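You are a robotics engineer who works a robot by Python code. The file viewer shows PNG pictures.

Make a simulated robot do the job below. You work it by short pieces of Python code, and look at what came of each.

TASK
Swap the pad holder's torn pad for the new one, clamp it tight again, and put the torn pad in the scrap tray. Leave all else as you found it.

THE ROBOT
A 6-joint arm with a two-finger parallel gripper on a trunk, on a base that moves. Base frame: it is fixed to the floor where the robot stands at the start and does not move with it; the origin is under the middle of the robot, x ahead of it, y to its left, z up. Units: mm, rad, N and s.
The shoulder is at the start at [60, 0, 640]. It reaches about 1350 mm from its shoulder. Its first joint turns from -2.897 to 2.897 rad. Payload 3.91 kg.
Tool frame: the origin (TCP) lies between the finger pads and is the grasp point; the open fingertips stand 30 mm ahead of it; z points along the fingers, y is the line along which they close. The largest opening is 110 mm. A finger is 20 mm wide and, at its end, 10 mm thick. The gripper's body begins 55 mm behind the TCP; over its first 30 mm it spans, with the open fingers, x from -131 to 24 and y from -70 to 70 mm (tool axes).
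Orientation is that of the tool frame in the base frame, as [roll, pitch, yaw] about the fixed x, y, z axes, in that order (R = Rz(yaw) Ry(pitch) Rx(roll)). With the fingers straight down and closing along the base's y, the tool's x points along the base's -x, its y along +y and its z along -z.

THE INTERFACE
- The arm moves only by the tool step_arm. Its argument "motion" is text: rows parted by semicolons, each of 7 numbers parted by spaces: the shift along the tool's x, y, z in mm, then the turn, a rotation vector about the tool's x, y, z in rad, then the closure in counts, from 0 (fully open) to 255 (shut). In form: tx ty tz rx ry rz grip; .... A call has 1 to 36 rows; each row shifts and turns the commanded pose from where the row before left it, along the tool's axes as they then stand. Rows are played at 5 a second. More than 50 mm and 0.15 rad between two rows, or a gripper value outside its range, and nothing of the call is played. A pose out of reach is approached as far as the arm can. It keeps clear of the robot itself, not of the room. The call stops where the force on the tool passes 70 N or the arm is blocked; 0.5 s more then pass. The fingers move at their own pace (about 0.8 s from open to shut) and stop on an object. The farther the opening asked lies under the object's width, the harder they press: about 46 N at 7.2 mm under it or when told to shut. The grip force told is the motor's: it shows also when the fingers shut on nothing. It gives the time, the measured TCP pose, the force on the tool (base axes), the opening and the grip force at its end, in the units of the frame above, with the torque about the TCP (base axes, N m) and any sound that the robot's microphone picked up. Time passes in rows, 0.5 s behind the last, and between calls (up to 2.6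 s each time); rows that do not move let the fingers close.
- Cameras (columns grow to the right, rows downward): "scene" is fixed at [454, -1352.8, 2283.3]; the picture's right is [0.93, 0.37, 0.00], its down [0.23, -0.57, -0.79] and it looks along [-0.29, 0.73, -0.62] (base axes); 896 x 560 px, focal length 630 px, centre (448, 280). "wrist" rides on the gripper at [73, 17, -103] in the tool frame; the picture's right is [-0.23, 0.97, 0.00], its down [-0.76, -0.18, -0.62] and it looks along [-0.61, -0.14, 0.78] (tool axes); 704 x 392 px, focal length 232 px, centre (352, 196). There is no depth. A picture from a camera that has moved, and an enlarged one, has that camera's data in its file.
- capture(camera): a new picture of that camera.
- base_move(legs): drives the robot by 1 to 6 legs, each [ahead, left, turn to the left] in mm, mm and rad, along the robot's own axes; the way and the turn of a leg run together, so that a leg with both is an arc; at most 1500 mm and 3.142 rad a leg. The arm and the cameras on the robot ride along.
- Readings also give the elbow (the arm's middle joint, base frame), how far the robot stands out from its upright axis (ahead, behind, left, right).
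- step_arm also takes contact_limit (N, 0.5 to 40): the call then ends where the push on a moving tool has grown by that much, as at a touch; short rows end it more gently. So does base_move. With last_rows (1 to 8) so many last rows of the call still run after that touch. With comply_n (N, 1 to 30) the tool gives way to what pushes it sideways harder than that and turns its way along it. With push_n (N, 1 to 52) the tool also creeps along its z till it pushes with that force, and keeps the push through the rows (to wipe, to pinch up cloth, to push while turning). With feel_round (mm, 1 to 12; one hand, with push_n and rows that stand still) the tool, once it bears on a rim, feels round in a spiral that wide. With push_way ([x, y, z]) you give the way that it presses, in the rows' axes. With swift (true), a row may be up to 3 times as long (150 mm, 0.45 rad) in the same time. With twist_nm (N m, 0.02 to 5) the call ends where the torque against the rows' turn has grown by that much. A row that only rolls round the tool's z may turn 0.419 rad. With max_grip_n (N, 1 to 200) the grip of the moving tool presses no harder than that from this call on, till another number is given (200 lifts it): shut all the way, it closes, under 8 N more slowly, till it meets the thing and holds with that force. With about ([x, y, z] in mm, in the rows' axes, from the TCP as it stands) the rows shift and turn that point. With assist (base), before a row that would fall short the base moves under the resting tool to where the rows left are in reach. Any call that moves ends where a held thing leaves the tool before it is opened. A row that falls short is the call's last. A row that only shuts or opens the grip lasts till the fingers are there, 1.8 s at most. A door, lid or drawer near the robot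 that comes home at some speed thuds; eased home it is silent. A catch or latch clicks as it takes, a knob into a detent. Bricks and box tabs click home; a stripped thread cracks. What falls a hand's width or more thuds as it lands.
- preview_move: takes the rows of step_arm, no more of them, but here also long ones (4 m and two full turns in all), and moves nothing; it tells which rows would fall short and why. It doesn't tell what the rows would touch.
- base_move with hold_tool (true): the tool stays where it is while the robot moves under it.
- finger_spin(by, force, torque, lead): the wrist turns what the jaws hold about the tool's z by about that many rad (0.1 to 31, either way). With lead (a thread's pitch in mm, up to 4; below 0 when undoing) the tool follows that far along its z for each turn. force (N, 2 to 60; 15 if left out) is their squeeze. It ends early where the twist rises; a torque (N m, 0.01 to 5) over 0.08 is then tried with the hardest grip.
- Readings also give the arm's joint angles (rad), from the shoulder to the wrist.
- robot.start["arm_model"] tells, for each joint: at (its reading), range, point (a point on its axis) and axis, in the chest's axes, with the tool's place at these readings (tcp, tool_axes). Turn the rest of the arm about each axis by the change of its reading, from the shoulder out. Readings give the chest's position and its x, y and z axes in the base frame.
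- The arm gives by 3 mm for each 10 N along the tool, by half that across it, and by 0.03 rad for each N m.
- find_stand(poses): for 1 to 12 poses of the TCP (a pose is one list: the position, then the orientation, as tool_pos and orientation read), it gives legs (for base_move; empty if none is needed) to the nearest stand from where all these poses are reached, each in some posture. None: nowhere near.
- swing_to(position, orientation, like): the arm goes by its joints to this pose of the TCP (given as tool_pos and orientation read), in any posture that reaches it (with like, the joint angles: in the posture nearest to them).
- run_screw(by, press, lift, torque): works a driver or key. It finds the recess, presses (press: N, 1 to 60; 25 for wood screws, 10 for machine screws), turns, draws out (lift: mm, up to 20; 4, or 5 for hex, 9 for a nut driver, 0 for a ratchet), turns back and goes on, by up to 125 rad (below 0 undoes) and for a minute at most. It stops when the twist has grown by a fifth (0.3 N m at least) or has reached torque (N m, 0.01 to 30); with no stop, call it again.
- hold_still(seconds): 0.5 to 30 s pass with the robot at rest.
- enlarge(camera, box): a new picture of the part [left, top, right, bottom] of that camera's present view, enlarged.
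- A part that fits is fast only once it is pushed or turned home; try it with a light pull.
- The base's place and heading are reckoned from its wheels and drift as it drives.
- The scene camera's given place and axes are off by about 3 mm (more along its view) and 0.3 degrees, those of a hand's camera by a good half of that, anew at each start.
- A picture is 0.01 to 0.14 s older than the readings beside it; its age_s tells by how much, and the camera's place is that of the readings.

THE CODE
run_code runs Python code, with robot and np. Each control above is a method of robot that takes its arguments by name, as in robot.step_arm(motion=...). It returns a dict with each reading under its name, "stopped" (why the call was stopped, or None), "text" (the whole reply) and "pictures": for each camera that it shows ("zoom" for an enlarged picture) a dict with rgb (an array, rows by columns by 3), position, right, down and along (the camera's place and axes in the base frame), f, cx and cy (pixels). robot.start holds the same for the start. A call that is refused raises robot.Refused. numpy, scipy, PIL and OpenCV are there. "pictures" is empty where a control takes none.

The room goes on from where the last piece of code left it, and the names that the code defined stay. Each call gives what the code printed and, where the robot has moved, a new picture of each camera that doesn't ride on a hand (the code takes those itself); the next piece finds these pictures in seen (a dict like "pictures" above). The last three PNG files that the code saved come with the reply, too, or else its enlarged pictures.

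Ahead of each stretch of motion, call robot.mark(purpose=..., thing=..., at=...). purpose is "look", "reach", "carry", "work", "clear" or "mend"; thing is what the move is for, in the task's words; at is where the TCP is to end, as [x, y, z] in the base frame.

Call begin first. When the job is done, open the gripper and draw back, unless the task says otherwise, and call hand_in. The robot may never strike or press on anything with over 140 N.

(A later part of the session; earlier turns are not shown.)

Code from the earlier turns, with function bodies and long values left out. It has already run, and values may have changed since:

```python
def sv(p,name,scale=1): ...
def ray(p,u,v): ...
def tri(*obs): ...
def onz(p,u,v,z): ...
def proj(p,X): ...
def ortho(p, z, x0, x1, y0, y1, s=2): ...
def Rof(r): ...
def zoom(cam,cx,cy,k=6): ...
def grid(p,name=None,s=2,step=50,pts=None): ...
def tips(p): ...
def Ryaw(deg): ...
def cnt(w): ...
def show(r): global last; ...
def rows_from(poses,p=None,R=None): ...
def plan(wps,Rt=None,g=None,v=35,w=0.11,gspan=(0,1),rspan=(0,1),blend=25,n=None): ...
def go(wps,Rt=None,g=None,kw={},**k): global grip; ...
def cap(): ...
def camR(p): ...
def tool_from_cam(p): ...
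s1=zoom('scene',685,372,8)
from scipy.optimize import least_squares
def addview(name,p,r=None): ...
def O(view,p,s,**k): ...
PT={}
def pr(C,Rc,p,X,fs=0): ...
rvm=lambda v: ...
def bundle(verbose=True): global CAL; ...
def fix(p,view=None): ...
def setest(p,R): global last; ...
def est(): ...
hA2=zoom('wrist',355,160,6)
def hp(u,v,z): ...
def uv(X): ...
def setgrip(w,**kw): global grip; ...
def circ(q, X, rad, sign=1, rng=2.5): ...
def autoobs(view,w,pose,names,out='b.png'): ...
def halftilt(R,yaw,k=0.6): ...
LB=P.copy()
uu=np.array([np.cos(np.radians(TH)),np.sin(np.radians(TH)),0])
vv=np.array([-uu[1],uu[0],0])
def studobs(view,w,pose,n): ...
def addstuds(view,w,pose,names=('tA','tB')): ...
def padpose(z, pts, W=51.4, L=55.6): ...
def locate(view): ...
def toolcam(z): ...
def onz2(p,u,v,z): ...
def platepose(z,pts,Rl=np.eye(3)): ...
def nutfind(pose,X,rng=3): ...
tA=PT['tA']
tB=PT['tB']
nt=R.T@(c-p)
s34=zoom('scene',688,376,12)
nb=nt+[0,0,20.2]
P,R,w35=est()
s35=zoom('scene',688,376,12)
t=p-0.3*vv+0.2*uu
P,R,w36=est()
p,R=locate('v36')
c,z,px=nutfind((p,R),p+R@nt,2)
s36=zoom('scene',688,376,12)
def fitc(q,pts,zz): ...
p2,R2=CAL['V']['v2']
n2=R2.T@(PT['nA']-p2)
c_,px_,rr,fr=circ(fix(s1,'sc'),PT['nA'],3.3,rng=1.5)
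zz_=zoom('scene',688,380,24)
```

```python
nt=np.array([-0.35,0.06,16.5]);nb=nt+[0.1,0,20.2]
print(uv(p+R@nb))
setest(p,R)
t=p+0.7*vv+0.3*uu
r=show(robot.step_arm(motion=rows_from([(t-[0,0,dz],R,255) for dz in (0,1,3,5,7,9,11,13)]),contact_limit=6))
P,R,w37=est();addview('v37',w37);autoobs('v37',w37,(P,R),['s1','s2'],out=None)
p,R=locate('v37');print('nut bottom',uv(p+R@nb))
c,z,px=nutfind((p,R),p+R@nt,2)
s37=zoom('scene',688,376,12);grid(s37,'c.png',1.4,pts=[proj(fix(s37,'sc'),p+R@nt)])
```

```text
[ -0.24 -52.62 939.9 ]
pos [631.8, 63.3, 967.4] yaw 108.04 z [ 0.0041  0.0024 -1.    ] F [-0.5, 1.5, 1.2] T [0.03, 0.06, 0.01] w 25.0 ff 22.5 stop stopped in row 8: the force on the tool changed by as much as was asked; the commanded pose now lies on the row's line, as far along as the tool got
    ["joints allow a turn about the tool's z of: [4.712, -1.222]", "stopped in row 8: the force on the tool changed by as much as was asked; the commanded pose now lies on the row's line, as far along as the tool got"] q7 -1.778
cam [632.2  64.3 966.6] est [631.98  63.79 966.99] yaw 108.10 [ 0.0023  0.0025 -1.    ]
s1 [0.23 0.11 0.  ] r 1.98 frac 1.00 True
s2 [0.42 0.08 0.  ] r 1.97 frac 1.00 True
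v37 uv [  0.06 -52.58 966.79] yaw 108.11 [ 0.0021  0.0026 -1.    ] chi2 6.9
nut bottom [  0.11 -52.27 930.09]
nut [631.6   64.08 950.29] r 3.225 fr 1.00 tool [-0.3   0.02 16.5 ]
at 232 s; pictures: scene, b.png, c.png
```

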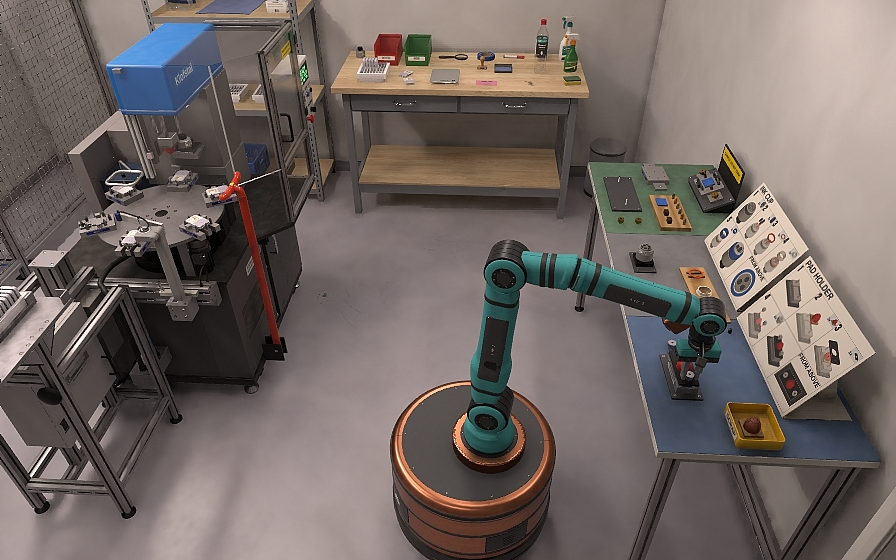

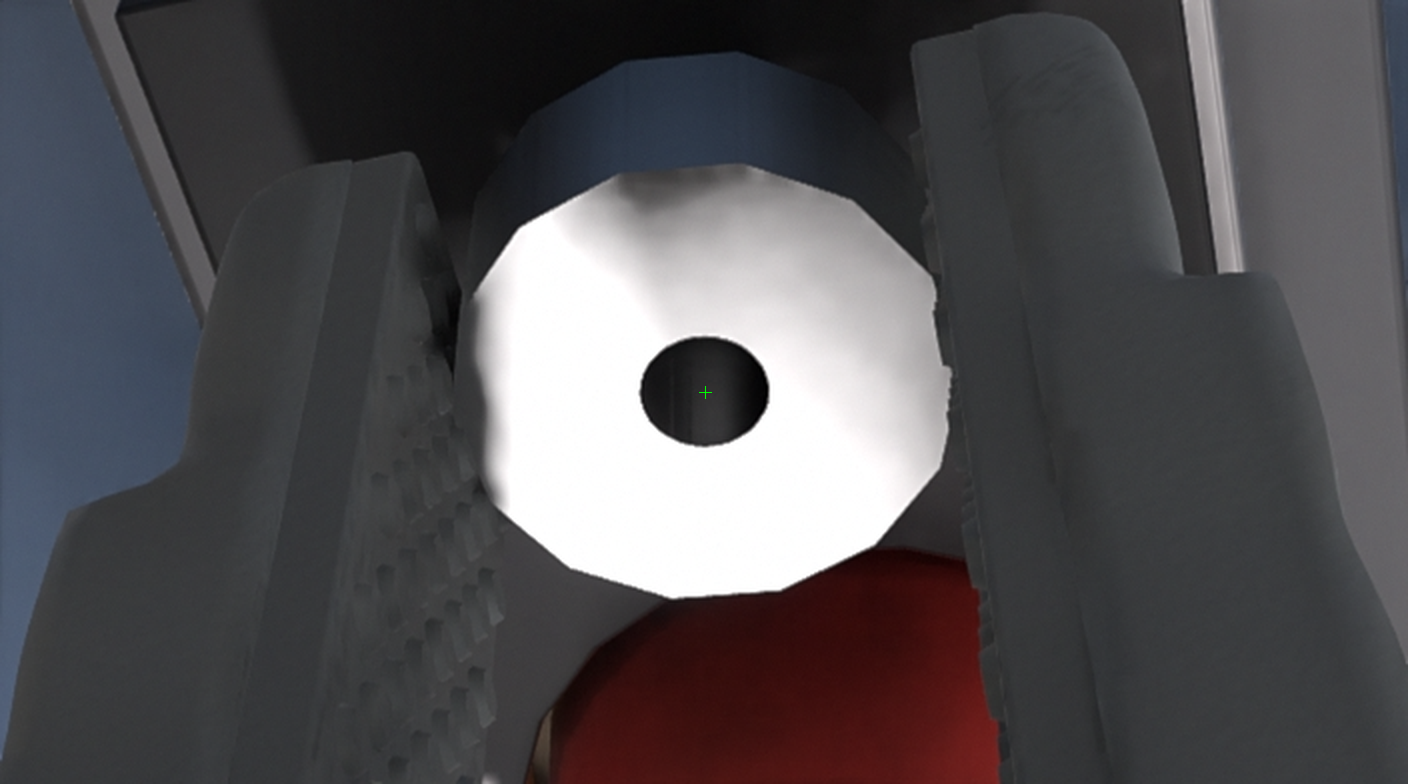

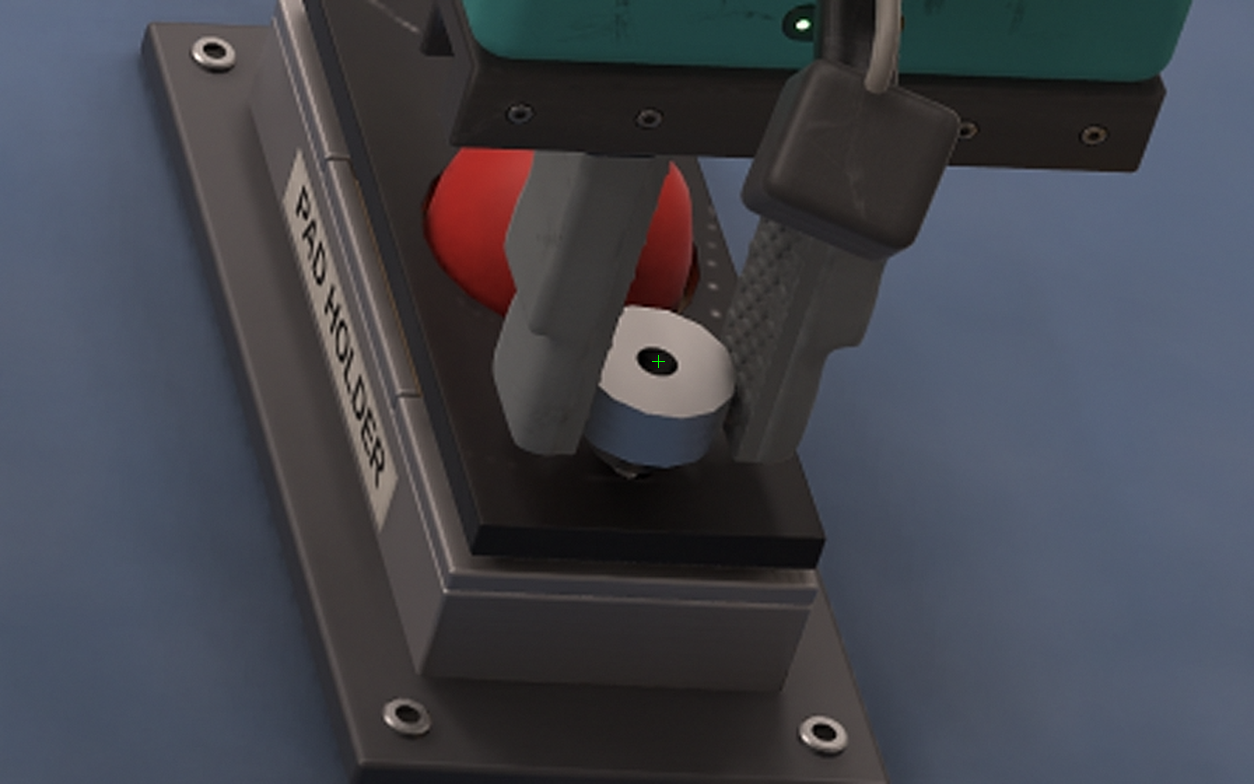

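```python
robot.mark(purpose='work',thing='near thumb nut (screw down)',at=[tA[0],tA[1],962.4])
r=show(robot.finger_spin(by=31,force=20,lead=1.0))
P,R,w38=est();addview('v38',w38);autoobs('v38',w38,(P,R),['s1','s2','s3','s4'],out=None)
p,R=locate('v38')
h38=zoom('wrist',355,160,6);grid(h38,'b.png',pts=[proj(fix(h38,'v38'),PT['nA']),proj(fix(h38,'v38'),PT['nA']+[0,0,4.4])])
s38=zoom('scene',688,376,12);grid(s38,'c.png',1.4,pts=[proj(fix(s38,'sc'),PT['nA'])])
```

```text
pos [631.8, 65.2, 963.2] yaw -142.18 z [ 0.0069 -0.0106 -0.9999] F [0.3, 0.7, -0.2] T [0.03, 0.0, -0.01] w 39.0 ff 0.0 stop None
    ['mean force: [-1.0, -0.99, -1.1]', 'fingers rolled: 26.354', 'strokes: 9'] q7 2.599
cam [631.8  64.6 963.5] est [631.79  64.92 963.37] yaw -142.08 [ 0.006  -0.0121 -0.9999]
s1 [-0.07  0.05  0.  ] r 1.95 frac 1.00 True
s2 [-0.25 -0.03  0.  ] r 2.01 frac 1.00 True
s3 [4.1  3.66 0.  ] r 0.32 frac 0.44 False
s4 [-0.02 -0.44  0.  ] r 1.97 frac 1.00 True
v38 uv [  0.83 -51.46 963.79] yaw -142.07 [ 0.006  -0.0119 -0.9999] chi2 6.8
at 291 s; pictures: scene, b.png, c.png
```

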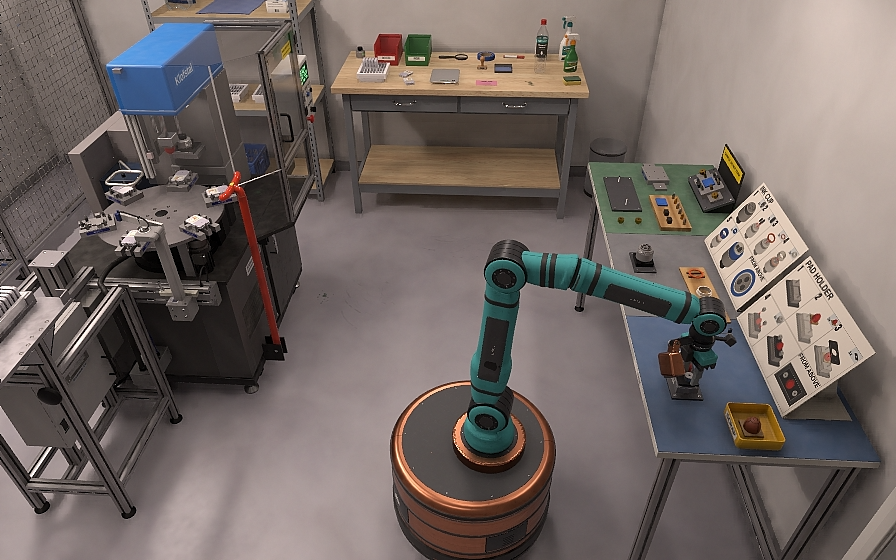

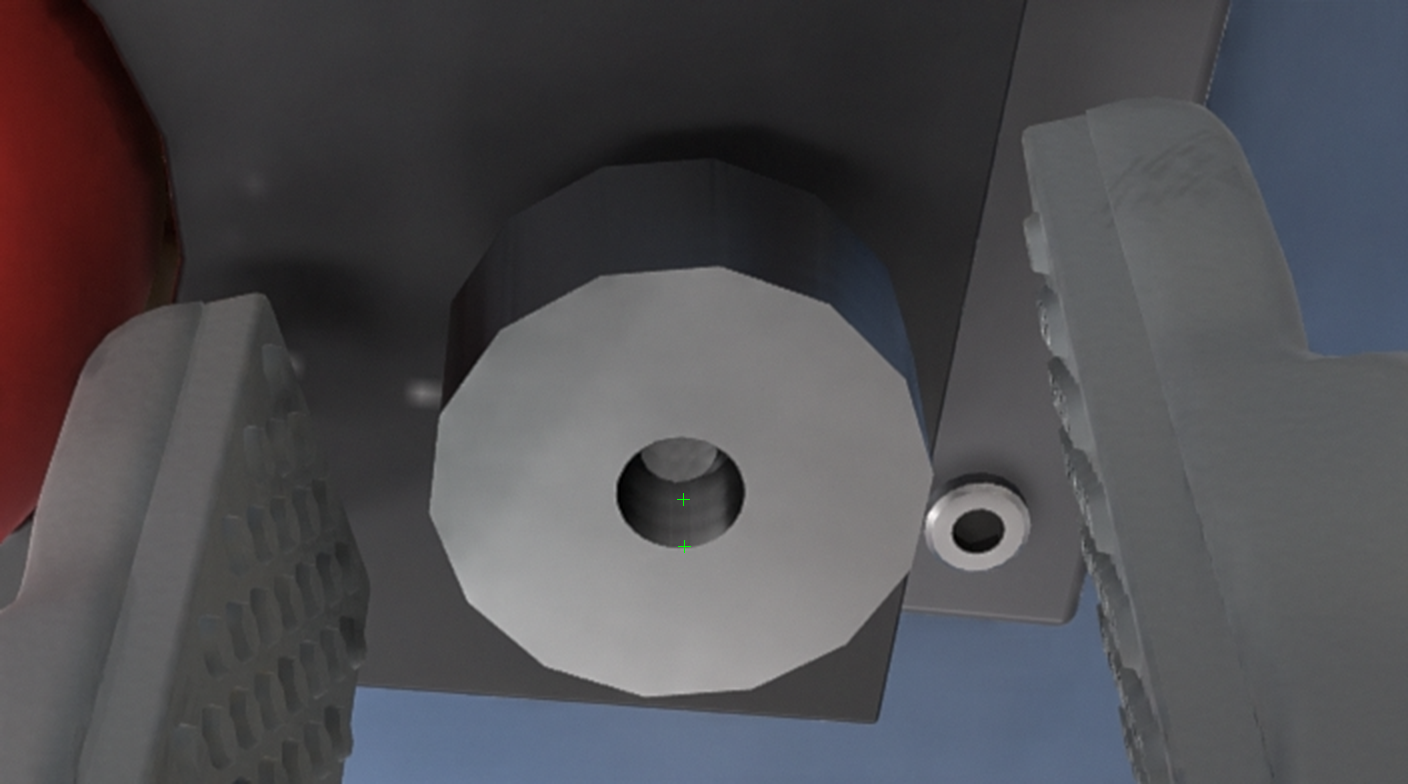

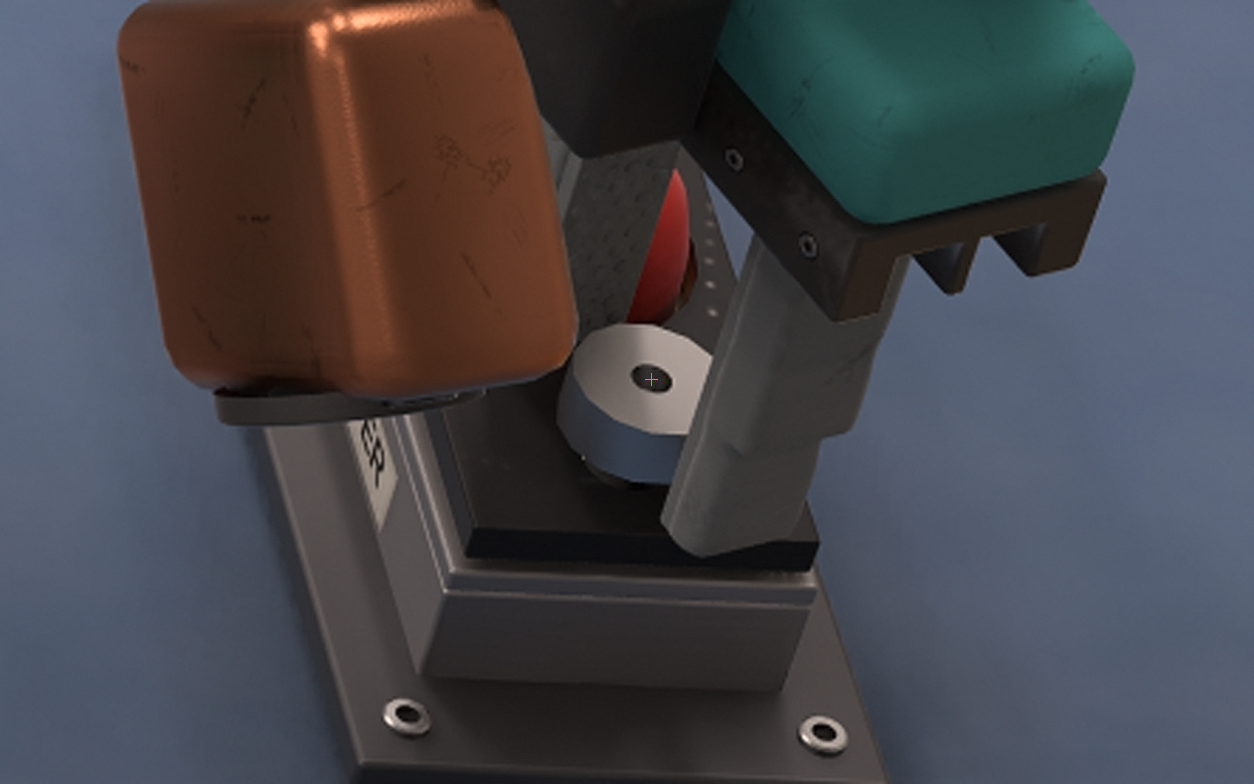

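```python
q=fix(w38,'v38')
cs=[hp(a*29,b*68,925.6) for a in(-1,1) for b in(-1,1)]
grid(w38,'a.png',pts=[proj(q,c) for c in cs])
u,v=proj(q,hp(29,60,920));zf=zoom('wrist',u,v,4);grid(zf,'b.png',pts=[proj(fix(zf,'v38'),c-[0,0,dz]) for c in cs for dz in(0,8)])
u,v=proj(q,hp(20,-68,920));zn=zoom('wrist',u,v,4);grid(zn,'c.png',pts=[proj(fix(zn,'v38'),c-[0,0,dz]) for c in cs for dz in(0,8)])
print(fitc(fix(h38,'v38'),[(501,329),(599,276),(719,266),(829,303),(906,378),(932,473),(911,566),(845,643),(752,689),(645,696),(543,665),(466,600),(430,512),(440,415)],945.8))
c_,px_,rr,fr=circ(fix(s38,'sc'),PT['nA'],3.3,rng=1.5);print(uv(c_),rr)
```

```text
(array([631.747,  64.576,  12.981]), np.float64(0.037))
[  0.19 -51.94 945.8 ] 3.2206393330344767
at 291 s; pictures: a.png, b.png, c.png
```

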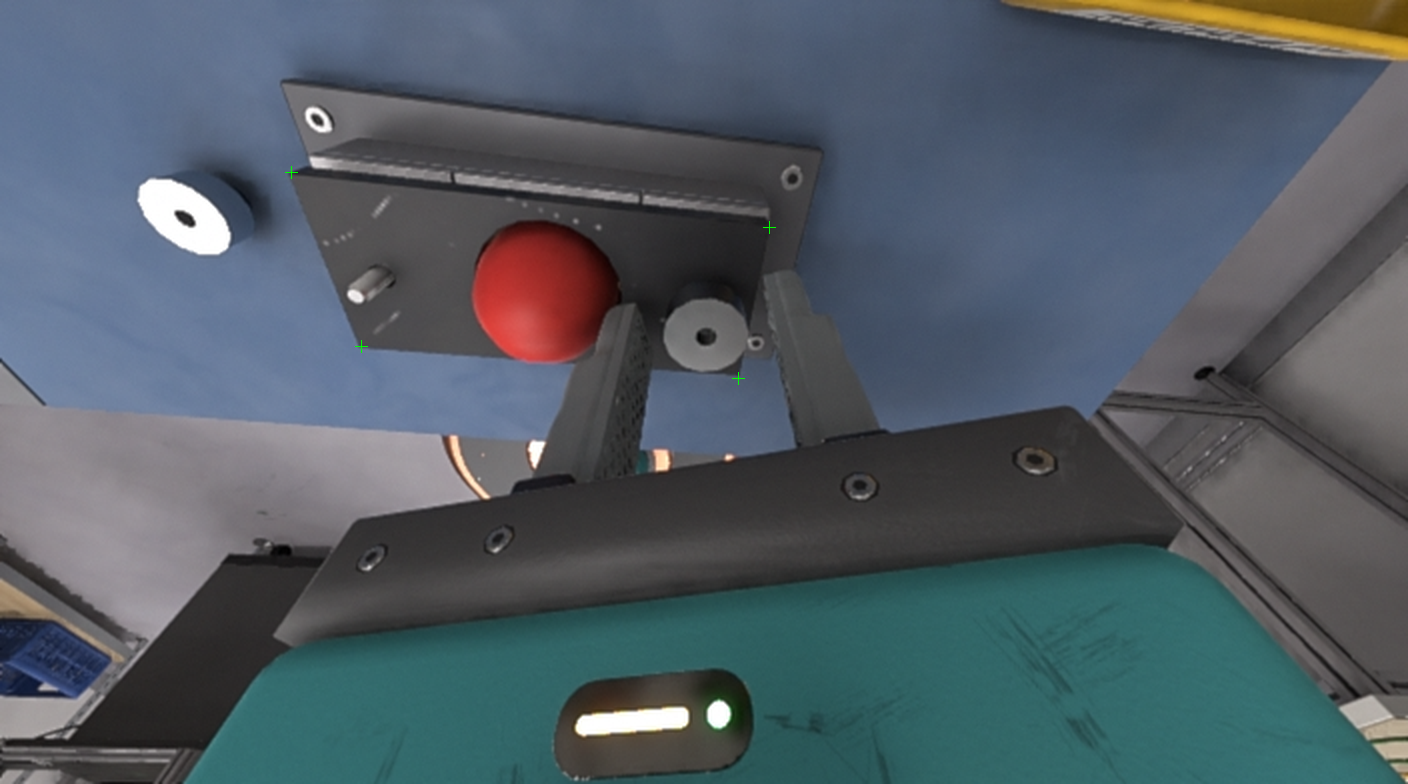

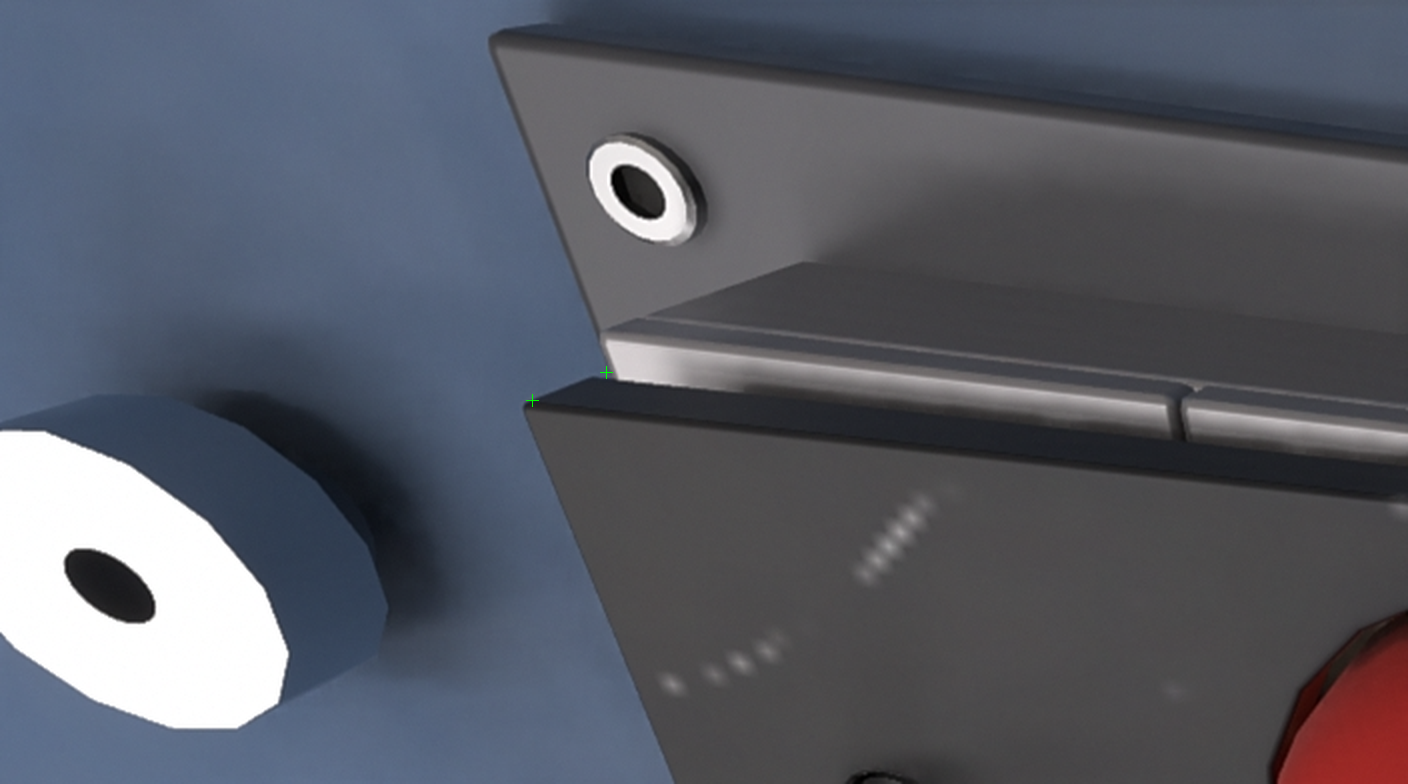

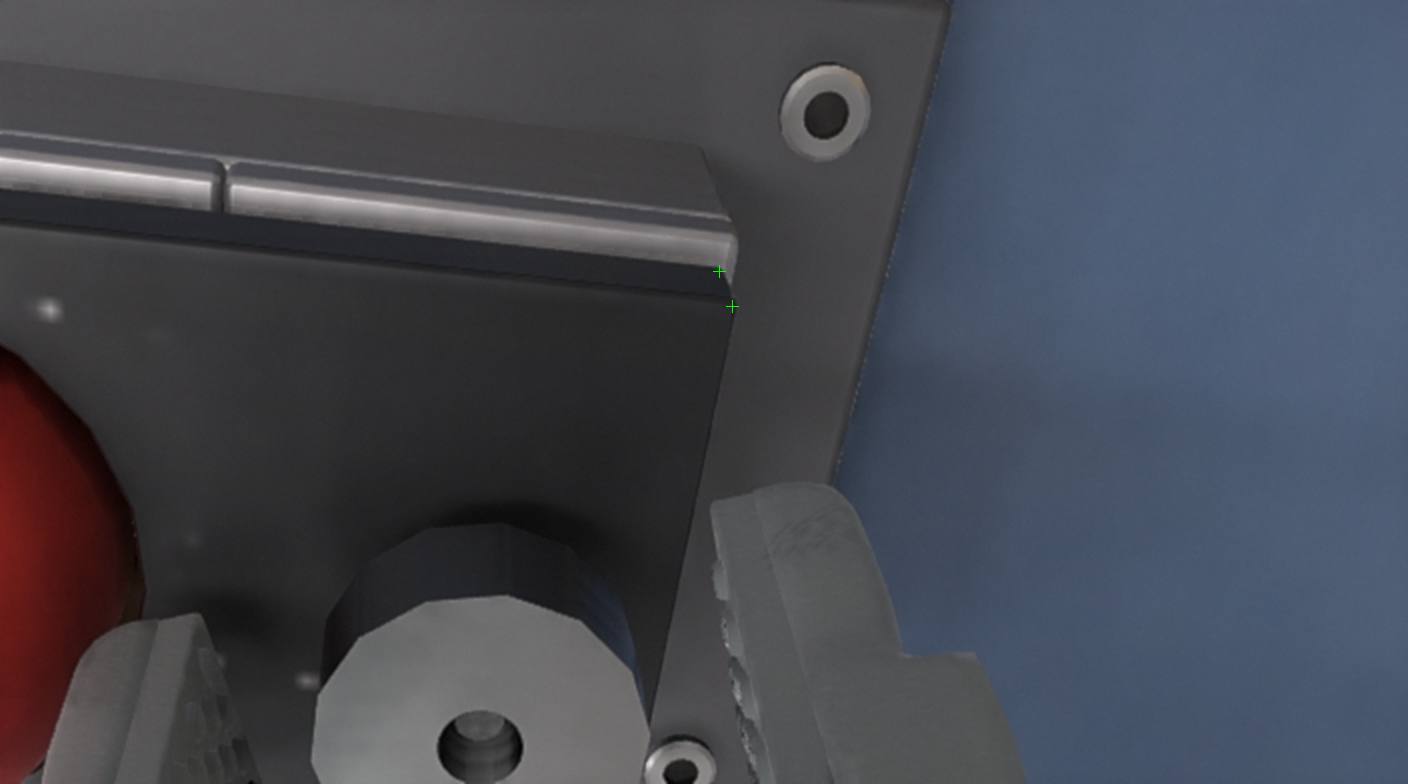

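```python
setest(p,R);grip=cnt(39)
robot.mark(purpose='reach',thing='far thumb nut',at=[LB[0],LB[1],916.5])
wp=[[p[0],p[1],1006],[LB[0],LB[1],1006],[LB[0],LB[1],937]]
kwp=dict(v=24,w=0.125,blend=15,rspan=(0.08,0.95))
ps=plan(wp,Ryaw(5.4),cnt(39),**kwp);print(len(ps),robot.preview_move(motion=rows_from(ps))['text'])
r=go(wp,Ryaw(5.4),cnt(39),**kwp)
P,R,w39=est();addview('v39',w39);autoobs('v39',w39,(P,R),['s3','s4'],out=None)
p,R=locate('v39')
cB,z,px=nutfind((p,R),[LB[0],LB[1],900])
s39=zoom('scene',685,368,8);grid(s39,'c.png',1.4)
```

```text
26 every row is in reach
pos [571.8, 237.2, 936.7] yaw 5.53 z [ 0.004  -0.0002 -1.    ] F [0.8, -0.2, -0.8] T [0.02, 0.04, 0.0] w 39.0 ff 0.1 stop None
    ["joints allow a turn about the tool's z of: [2.618, -3.316]"] q7 0.337
cam [574.4 238.  937.3] est [573.11 237.61 937.  ] yaw 5.65 [ 0.0031 -0.0002 -1.    ]
s3 [-0.2  -0.01  0.  ] r 2.01 frac 1.00 True
s4 [ 0.72 -0.71  0.  ] r 1.87 frac 0.09 False
v39 uv [ -1.39 130.85 937.05] yaw 5.66 [ 0.0031 -0.0002 -1.    ] chi2 14.7
nut [574.95 237.59 900.  ] r 3.255 fr 1.00 tool [-1.54 -0.2  37.05]
at 297 s; pictures: scene, b.png, c.png
```

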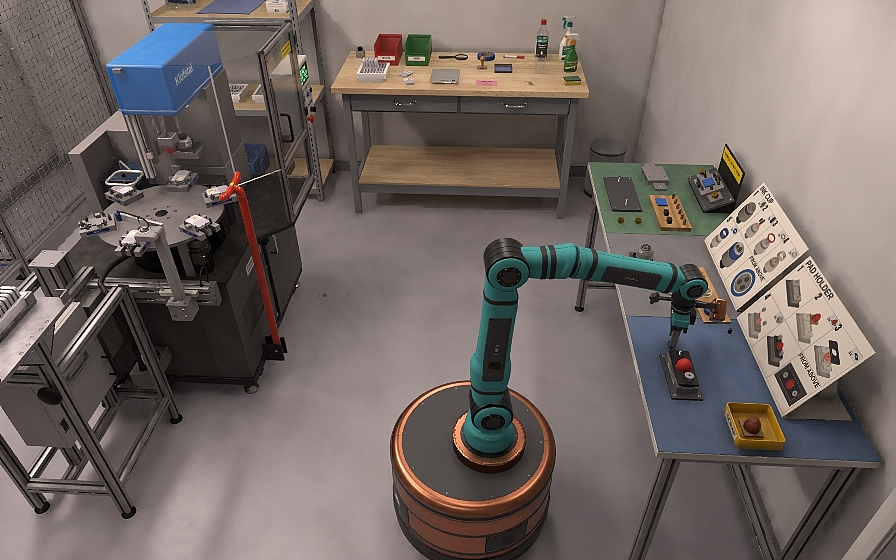

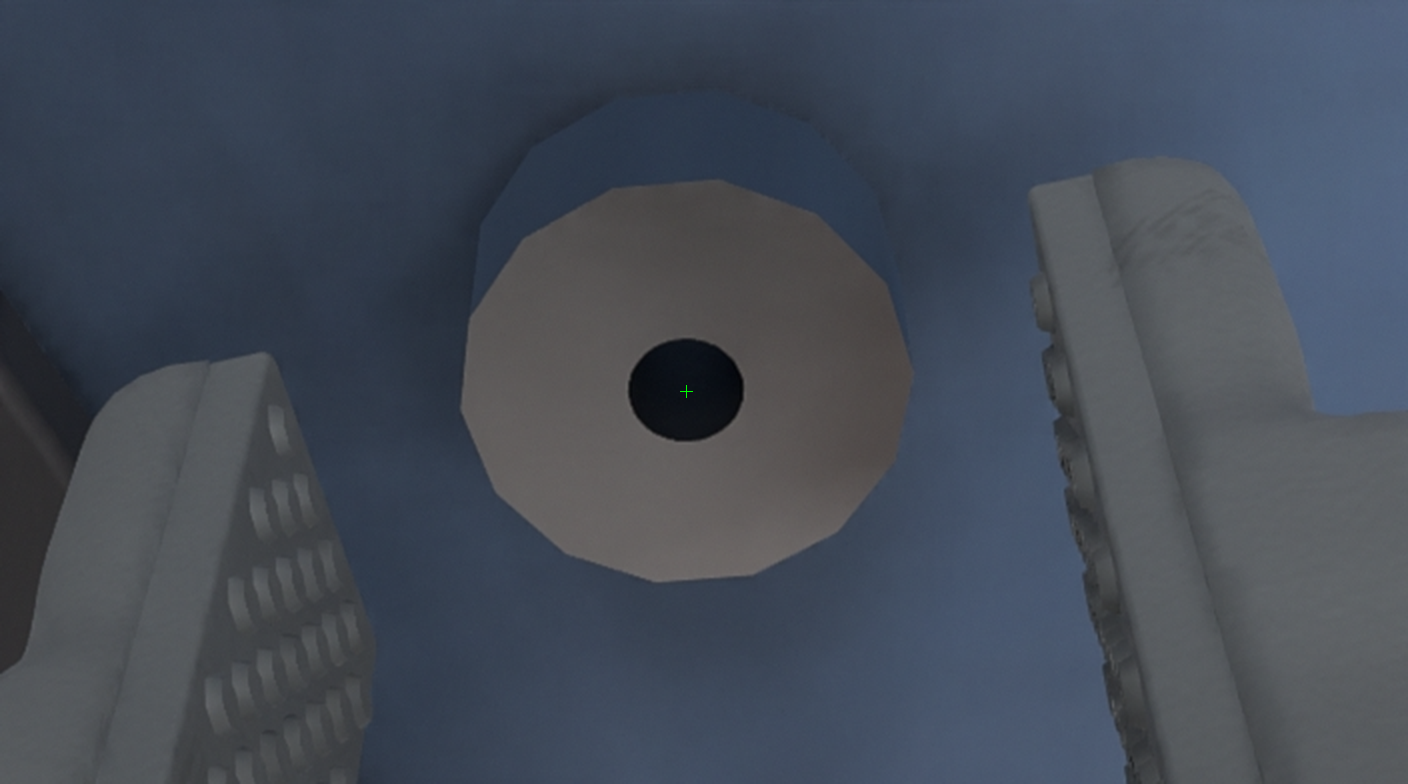

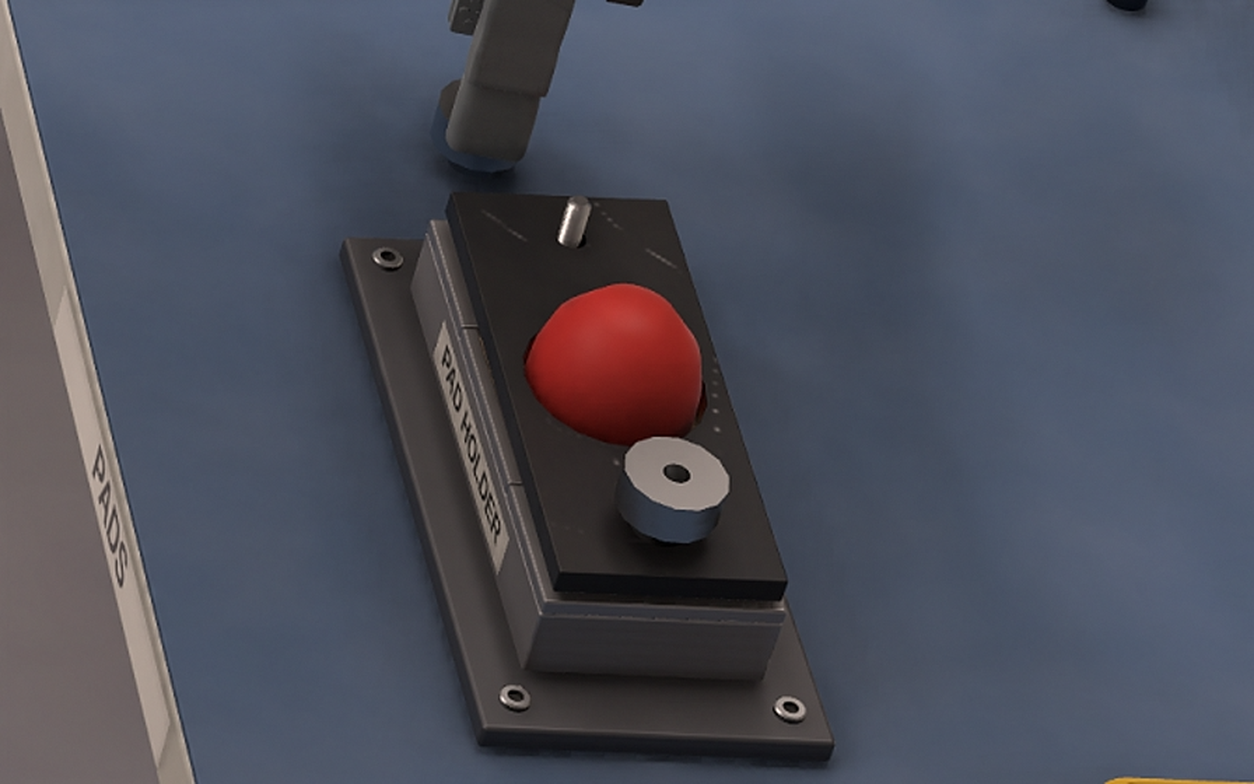

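```python
setest(p,R)
r=go([[cB[0]-0.4,cB[1]+0.3,924],[cB[0]-0.4,cB[1]+0.3,917.5]],None,cnt(34),v=8,blend=4)
grip=255
r=show(robot.step_arm(motion='0 0 0 0 0 0 255',max_grip_n=25))
assert 24<r['width']<27
P,R,_=est();cB,z,px=nutfind((P,R),cB,2);nt=R.T@(cB-P);ax_t=R.T@[0,0,-1]
setest(P,R)
robot.mark(purpose='carry',thing='far thumb nut (onto its stud)',at=[tB[0],tB[1],967])
Rt=rvm([0,0,np.radians(51)])@R
r=go([[P[0],P[1],996],[tB[0],tB[1],996],[tB[0],tB[1],985]],Rt,v=20,blend=18,rspan=(0.15,0.9))
P,R,w40=est();addview('v40',w40);autoobs('v40',w40,(P,R),['s3','s4','nA'],out='t.png')
p,R=locate('v40')
c,z,px=nutfind((p,R),p+R@nt,2);nt=R.T@(c-p)
print('nut bottom',uv(p+R@(nt+20.2*ax_t)),R@ax_t)
s40=zoom('scene',682,360,12);grid(s40,'c.png',1.4,pts=[proj(fix(s40,'sc'),c)])
```

```text
pos [574.9, 238.7, 918.4] yaw 5.53 z [ 0.002  -0.0004 -1.    ] F [0.6, -0.1, -0.5] T [0.01, 0.01, -0.01] w 36.0 ff 0.1 stop None
    ["joints allow a turn about the tool's z of: [2.618, -3.316]"] q7 0.339
pos [574.6, 240.1, 917.2] yaw 5.65 z [-0.0015 -0.0048 -1.    ] F [-0.8, -1.0, -0.1] T [0.01, -0.01, 0.0] w 24.6 ff 15.2 stop None
    ['mean force: [-0.17, 0.09, 0.24]', "joints allow a turn about the tool's z of: [2.618, -3.316]"] q7 0.34
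cam [576.5 238.6 917.7] est [575.55 239.36 917.44] yaw 5.64 [-0.0008 -0.0031 -1.    ]
nut [575.36 239.17 900.  ] r 3.299 fr 1.00 tool [ 0.19 -0.12 17.45]
pos [598.9, 163.1, 985.0] yaw 56.81 z [ 0.0016  0.0013 -1.    ] F [-0.3, -0.1, 0.1] T [-0.01, 0.03, 0.01] w 24.6 ff 22.3 stop None
    ["joints allow a turn about the tool's z of: [3.665, -2.269]"] q7 -0.696
cam [598.8 163.4 984.4] est [598.84 163.26 984.72] yaw 56.76 [ 0.0007  0.0021 -1.    ]
s3 [-0.03  0.34  0.  ] r 1.96 frac 1.00 True
s4 [-2.55 -2.78  0.  ] r 1.82 frac 0.00 False
nA [-0.45  1.06  0.  ] r 3.30 frac 0.79 True
v40 uv [ -0.47  51.52 985.54] yaw 56.74 [ 0.0007  0.0021 -1.    ] chi2 10.1
nut [598.85 162.36 968.1 ] r 3.286 fr 1.00 tool [ 0.16 -0.13 17.45]
nut bottom [ -0.48  51.44 947.9 ] [-0.00124916  0.00463489 -0.99998848]
at 302 s; pictures: scene, t.png, b.png, c.png
```

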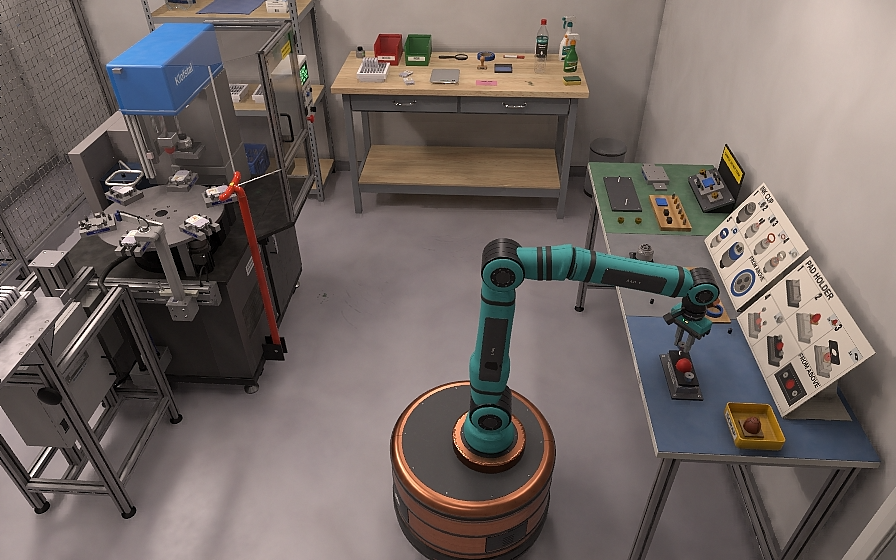

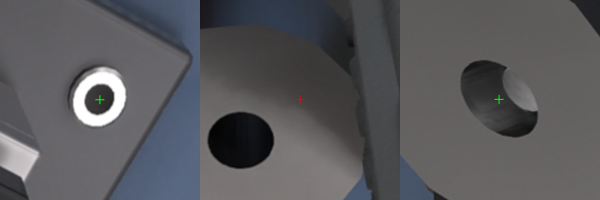

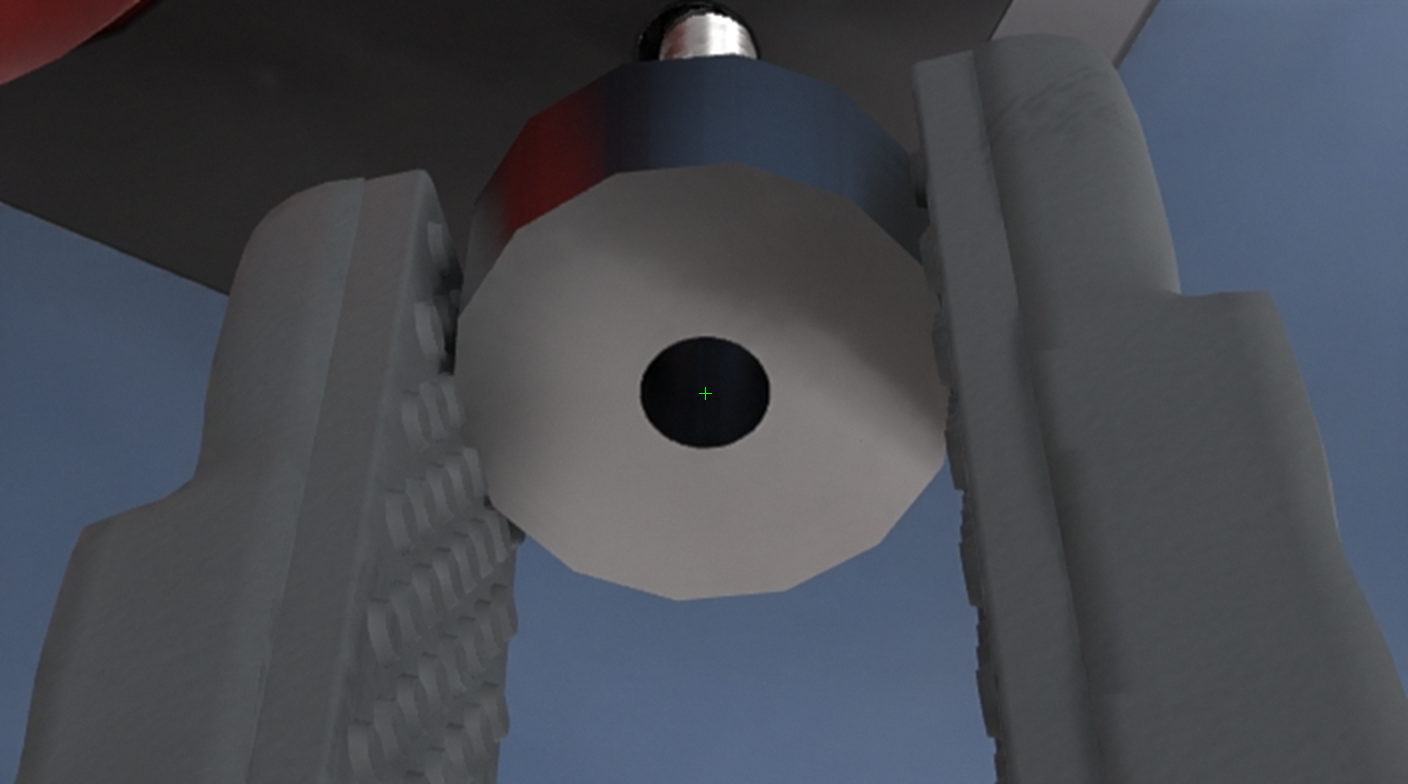

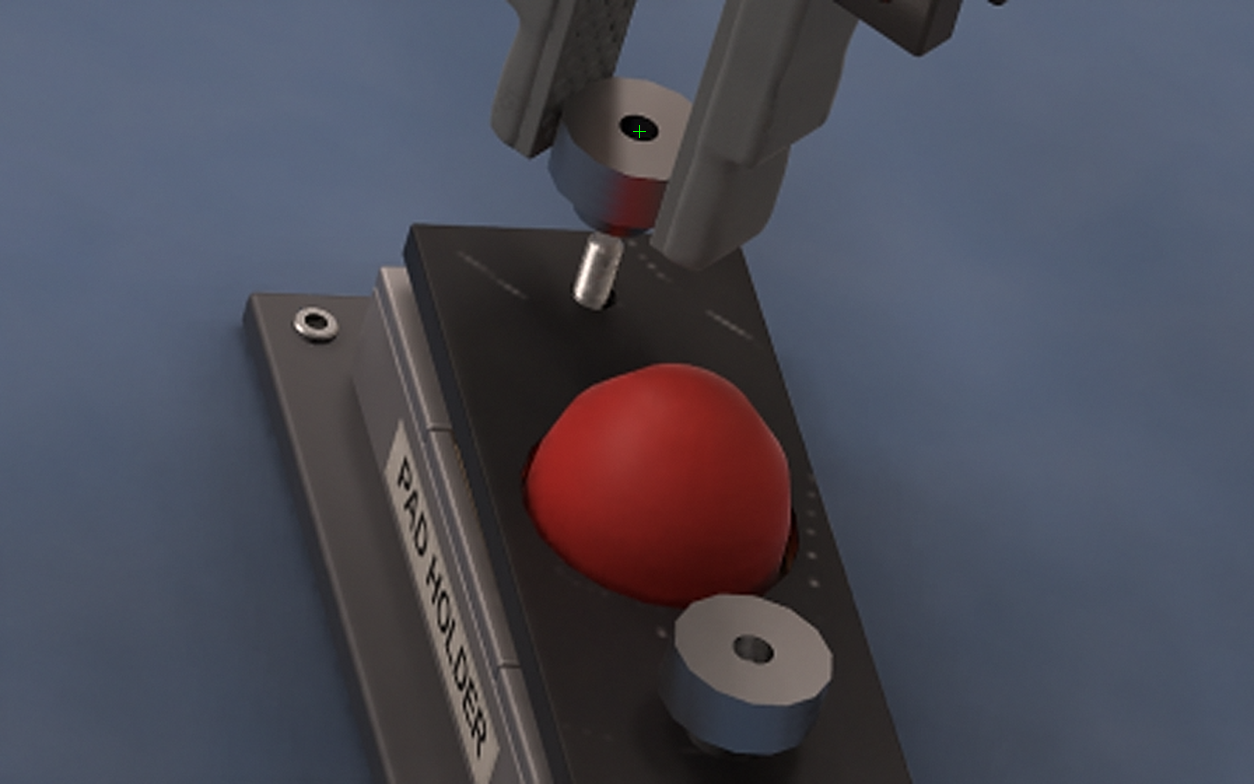

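```python
vs=[(516,230),(614,174),(735,162),(850,197),(943,465),(880,543),(785,591),(677,600),(574,571)]
f0=fitc(toolcam(z),vs,17)[0];zz=17+(13.03-f0[2])/0.11;f=fitc(toolcam(z),vs,zz);print(zz,f)
nt=np.array([f[0][0],f[0][1],zz]);nb=nt+20.2*ax_t
tBx=(PT['tB']+PT['nB'])/2;tBx[2]=tB[2]
print('nut bottom',uv(p+R@nb),uv(tBx))
c_,px_,rr,fr=circ(fix(s40,'sc'),p+R@nt,3.3,rng=1.5);print('scene',uv(c_),'wrist',uv(p+R@nt))
setest(p,R)
r=go([p+tBx+[0,0,2]-(p+R@nb)],None,n=3)
P,R,w41=est();addview('v41',w41);autoobs('v41',w41,(P,R),['s3','nA'],out=None)
p,R=locate('v41');print('nut bottom',uv(p+R@nb))
s41=zoom('scene',682,360,12);grid(s41,'c.png',1.4,pts=[proj(fix(s41,'sc'),p+R@nt)])
c_,px_,rr,fr=circ(fix(s41,'sc'),p+R@nt,3.3,rng=1.5);print('scene',uv(c_),'wrist',uv(p+R@nt))
```

```text
16.536363636363635 (array([ 0.705, -0.021, 13.031]), np.float64(0.026))
nut bottom [ -0.98  51.19 948.8 ] [ -0.03  51.98 941.28]
scene [ -0.67  51.1  969.  ] wrist [ -0.98  51.09 969.  ]
pos [599.5, 162.7, 977.1] yaw 56.58 z [-0.0002  0.0025 -1.    ] F [-0.5, 0.2, -0.5] T [0.01, -0.02, -0.02] w 24.6 ff 22.3 stop None
    ["joints allow a turn about the tool's z of: [3.665, -2.269]"] q7 -0.695
cam [601.4 163.2 979.1] est [600.46 162.94 978.09] yaw 56.67 [-0.0005  0.0023 -1.    ]
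s3 [ 0.7  -0.41  0.  ] r 1.95 frac 1.00 True
nA [0.26 0.1  0.  ] r 3.30 frac 0.80 True
v41 uv [  0.65  51.69 978.67] yaw 56.67 [-0.0007  0.0024 -1.    ] chi2 17.4
nut bottom [  0.09  51.39 941.94]
scene [  0.27  51.31 962.13] wrist [  0.11  51.28 962.13]
at 303 s; pictures: scene, c.png
```

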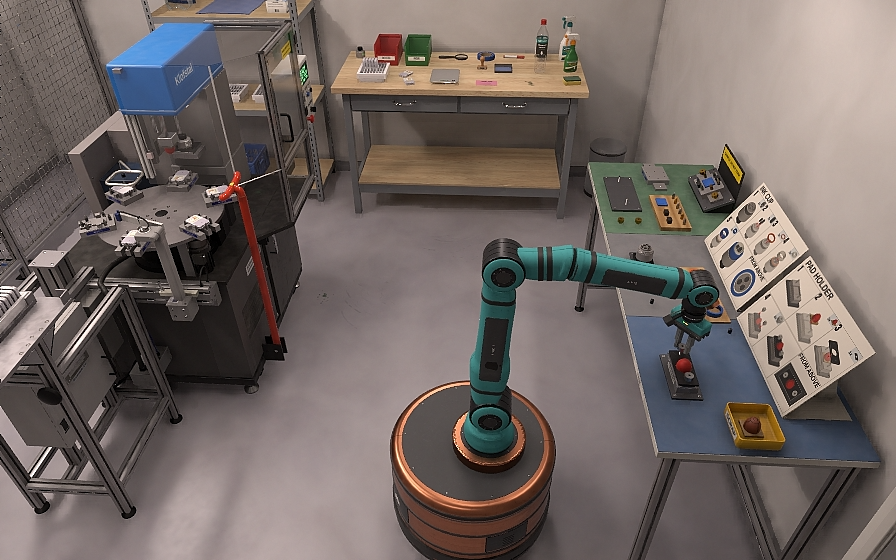

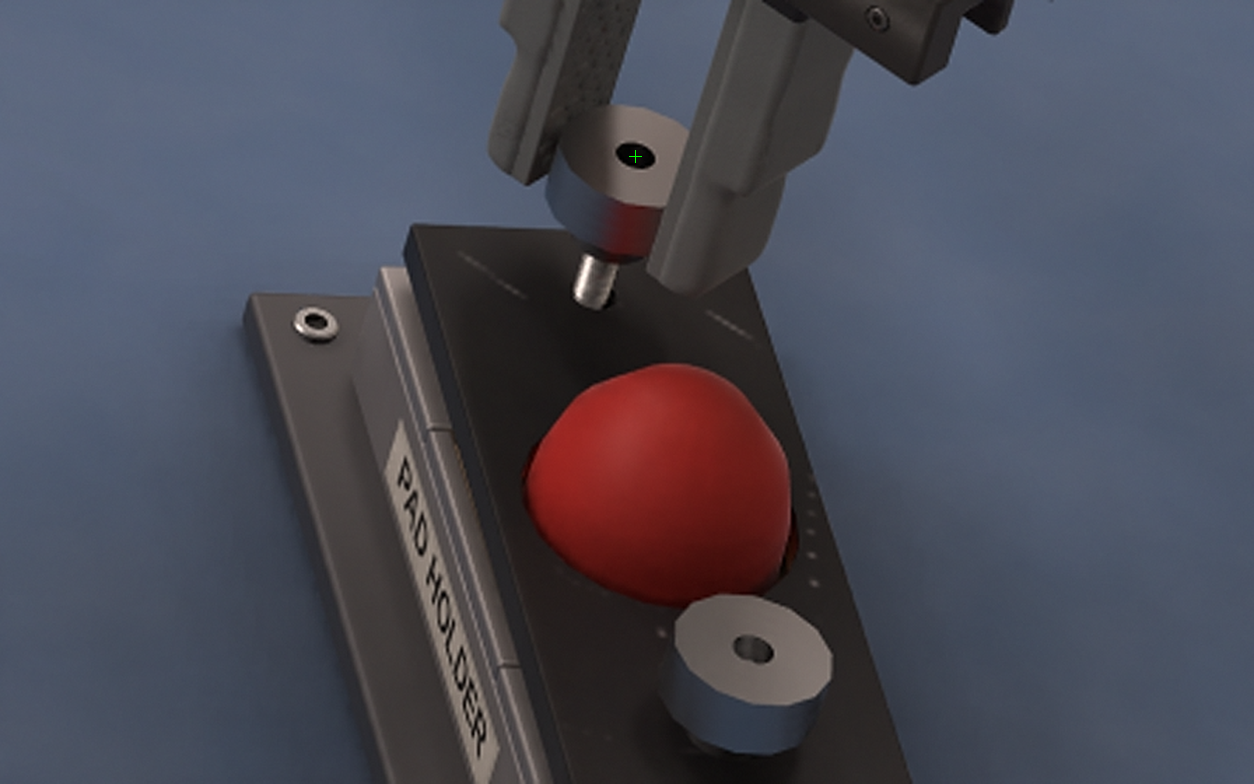

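```python
setest(p,R)
t=p+0.65*vv-0.1*uu
r=show(robot.step_arm(motion=rows_from([(t-[0,0,dz],R,255) for dz in (0,1,3,5,7.5,10,12,14,15.5)]),contact_limit=6))
P,R,w42=est();addview('v42',w42);autoobs('v42',w42,(P,R),['s3','nA'],out=None)
p,R=locate('v42');print('nut bottom',uv(p+R@nb))
s42=zoom('scene',682,360,12);grid(s42,'c.png',1.4,pts=[proj(fix(s42,'sc'),p+R@nt)])
```

```text
pos [599.2, 162.9, 966.5] yaw 56.47 z [ 0.0016  0.0013 -1.    ] F [0.4, -1.4, 0.6] T [0.04, 0.03, -0.01] w 24.3 ff 22.5 stop stopped in row 9: the force on the tool changed by as much as was asked; the commanded pose now lies on the row's line, as far along as the tool got
    ["joints allow a turn about the tool's z of: [3.665, -2.269]", "stopped in row 9: the force on the tool changed by as much as was asked; the commanded pose now lies on the row's line, as far along as the tool got"] q7 -0.691
cam [599.4 164.2 967.6] est [599.29 163.55 967.04] yaw 56.51 [ 0.0015  0.0018 -1.    ]
s3 [-0.21 -0.3   0.  ] r 1.96 frac 1.00 True
nA [-0.23 -0.33  0.  ] r 3.32 frac 0.83 True
v42 uv [  0.6   52.56 967.03] yaw 56.52 [ 0.0015  0.0019 -1.    ] chi2 5.4
nut bottom [  0.11  52.22 930.29]
at 305 s; pictures: scene, c.png
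```

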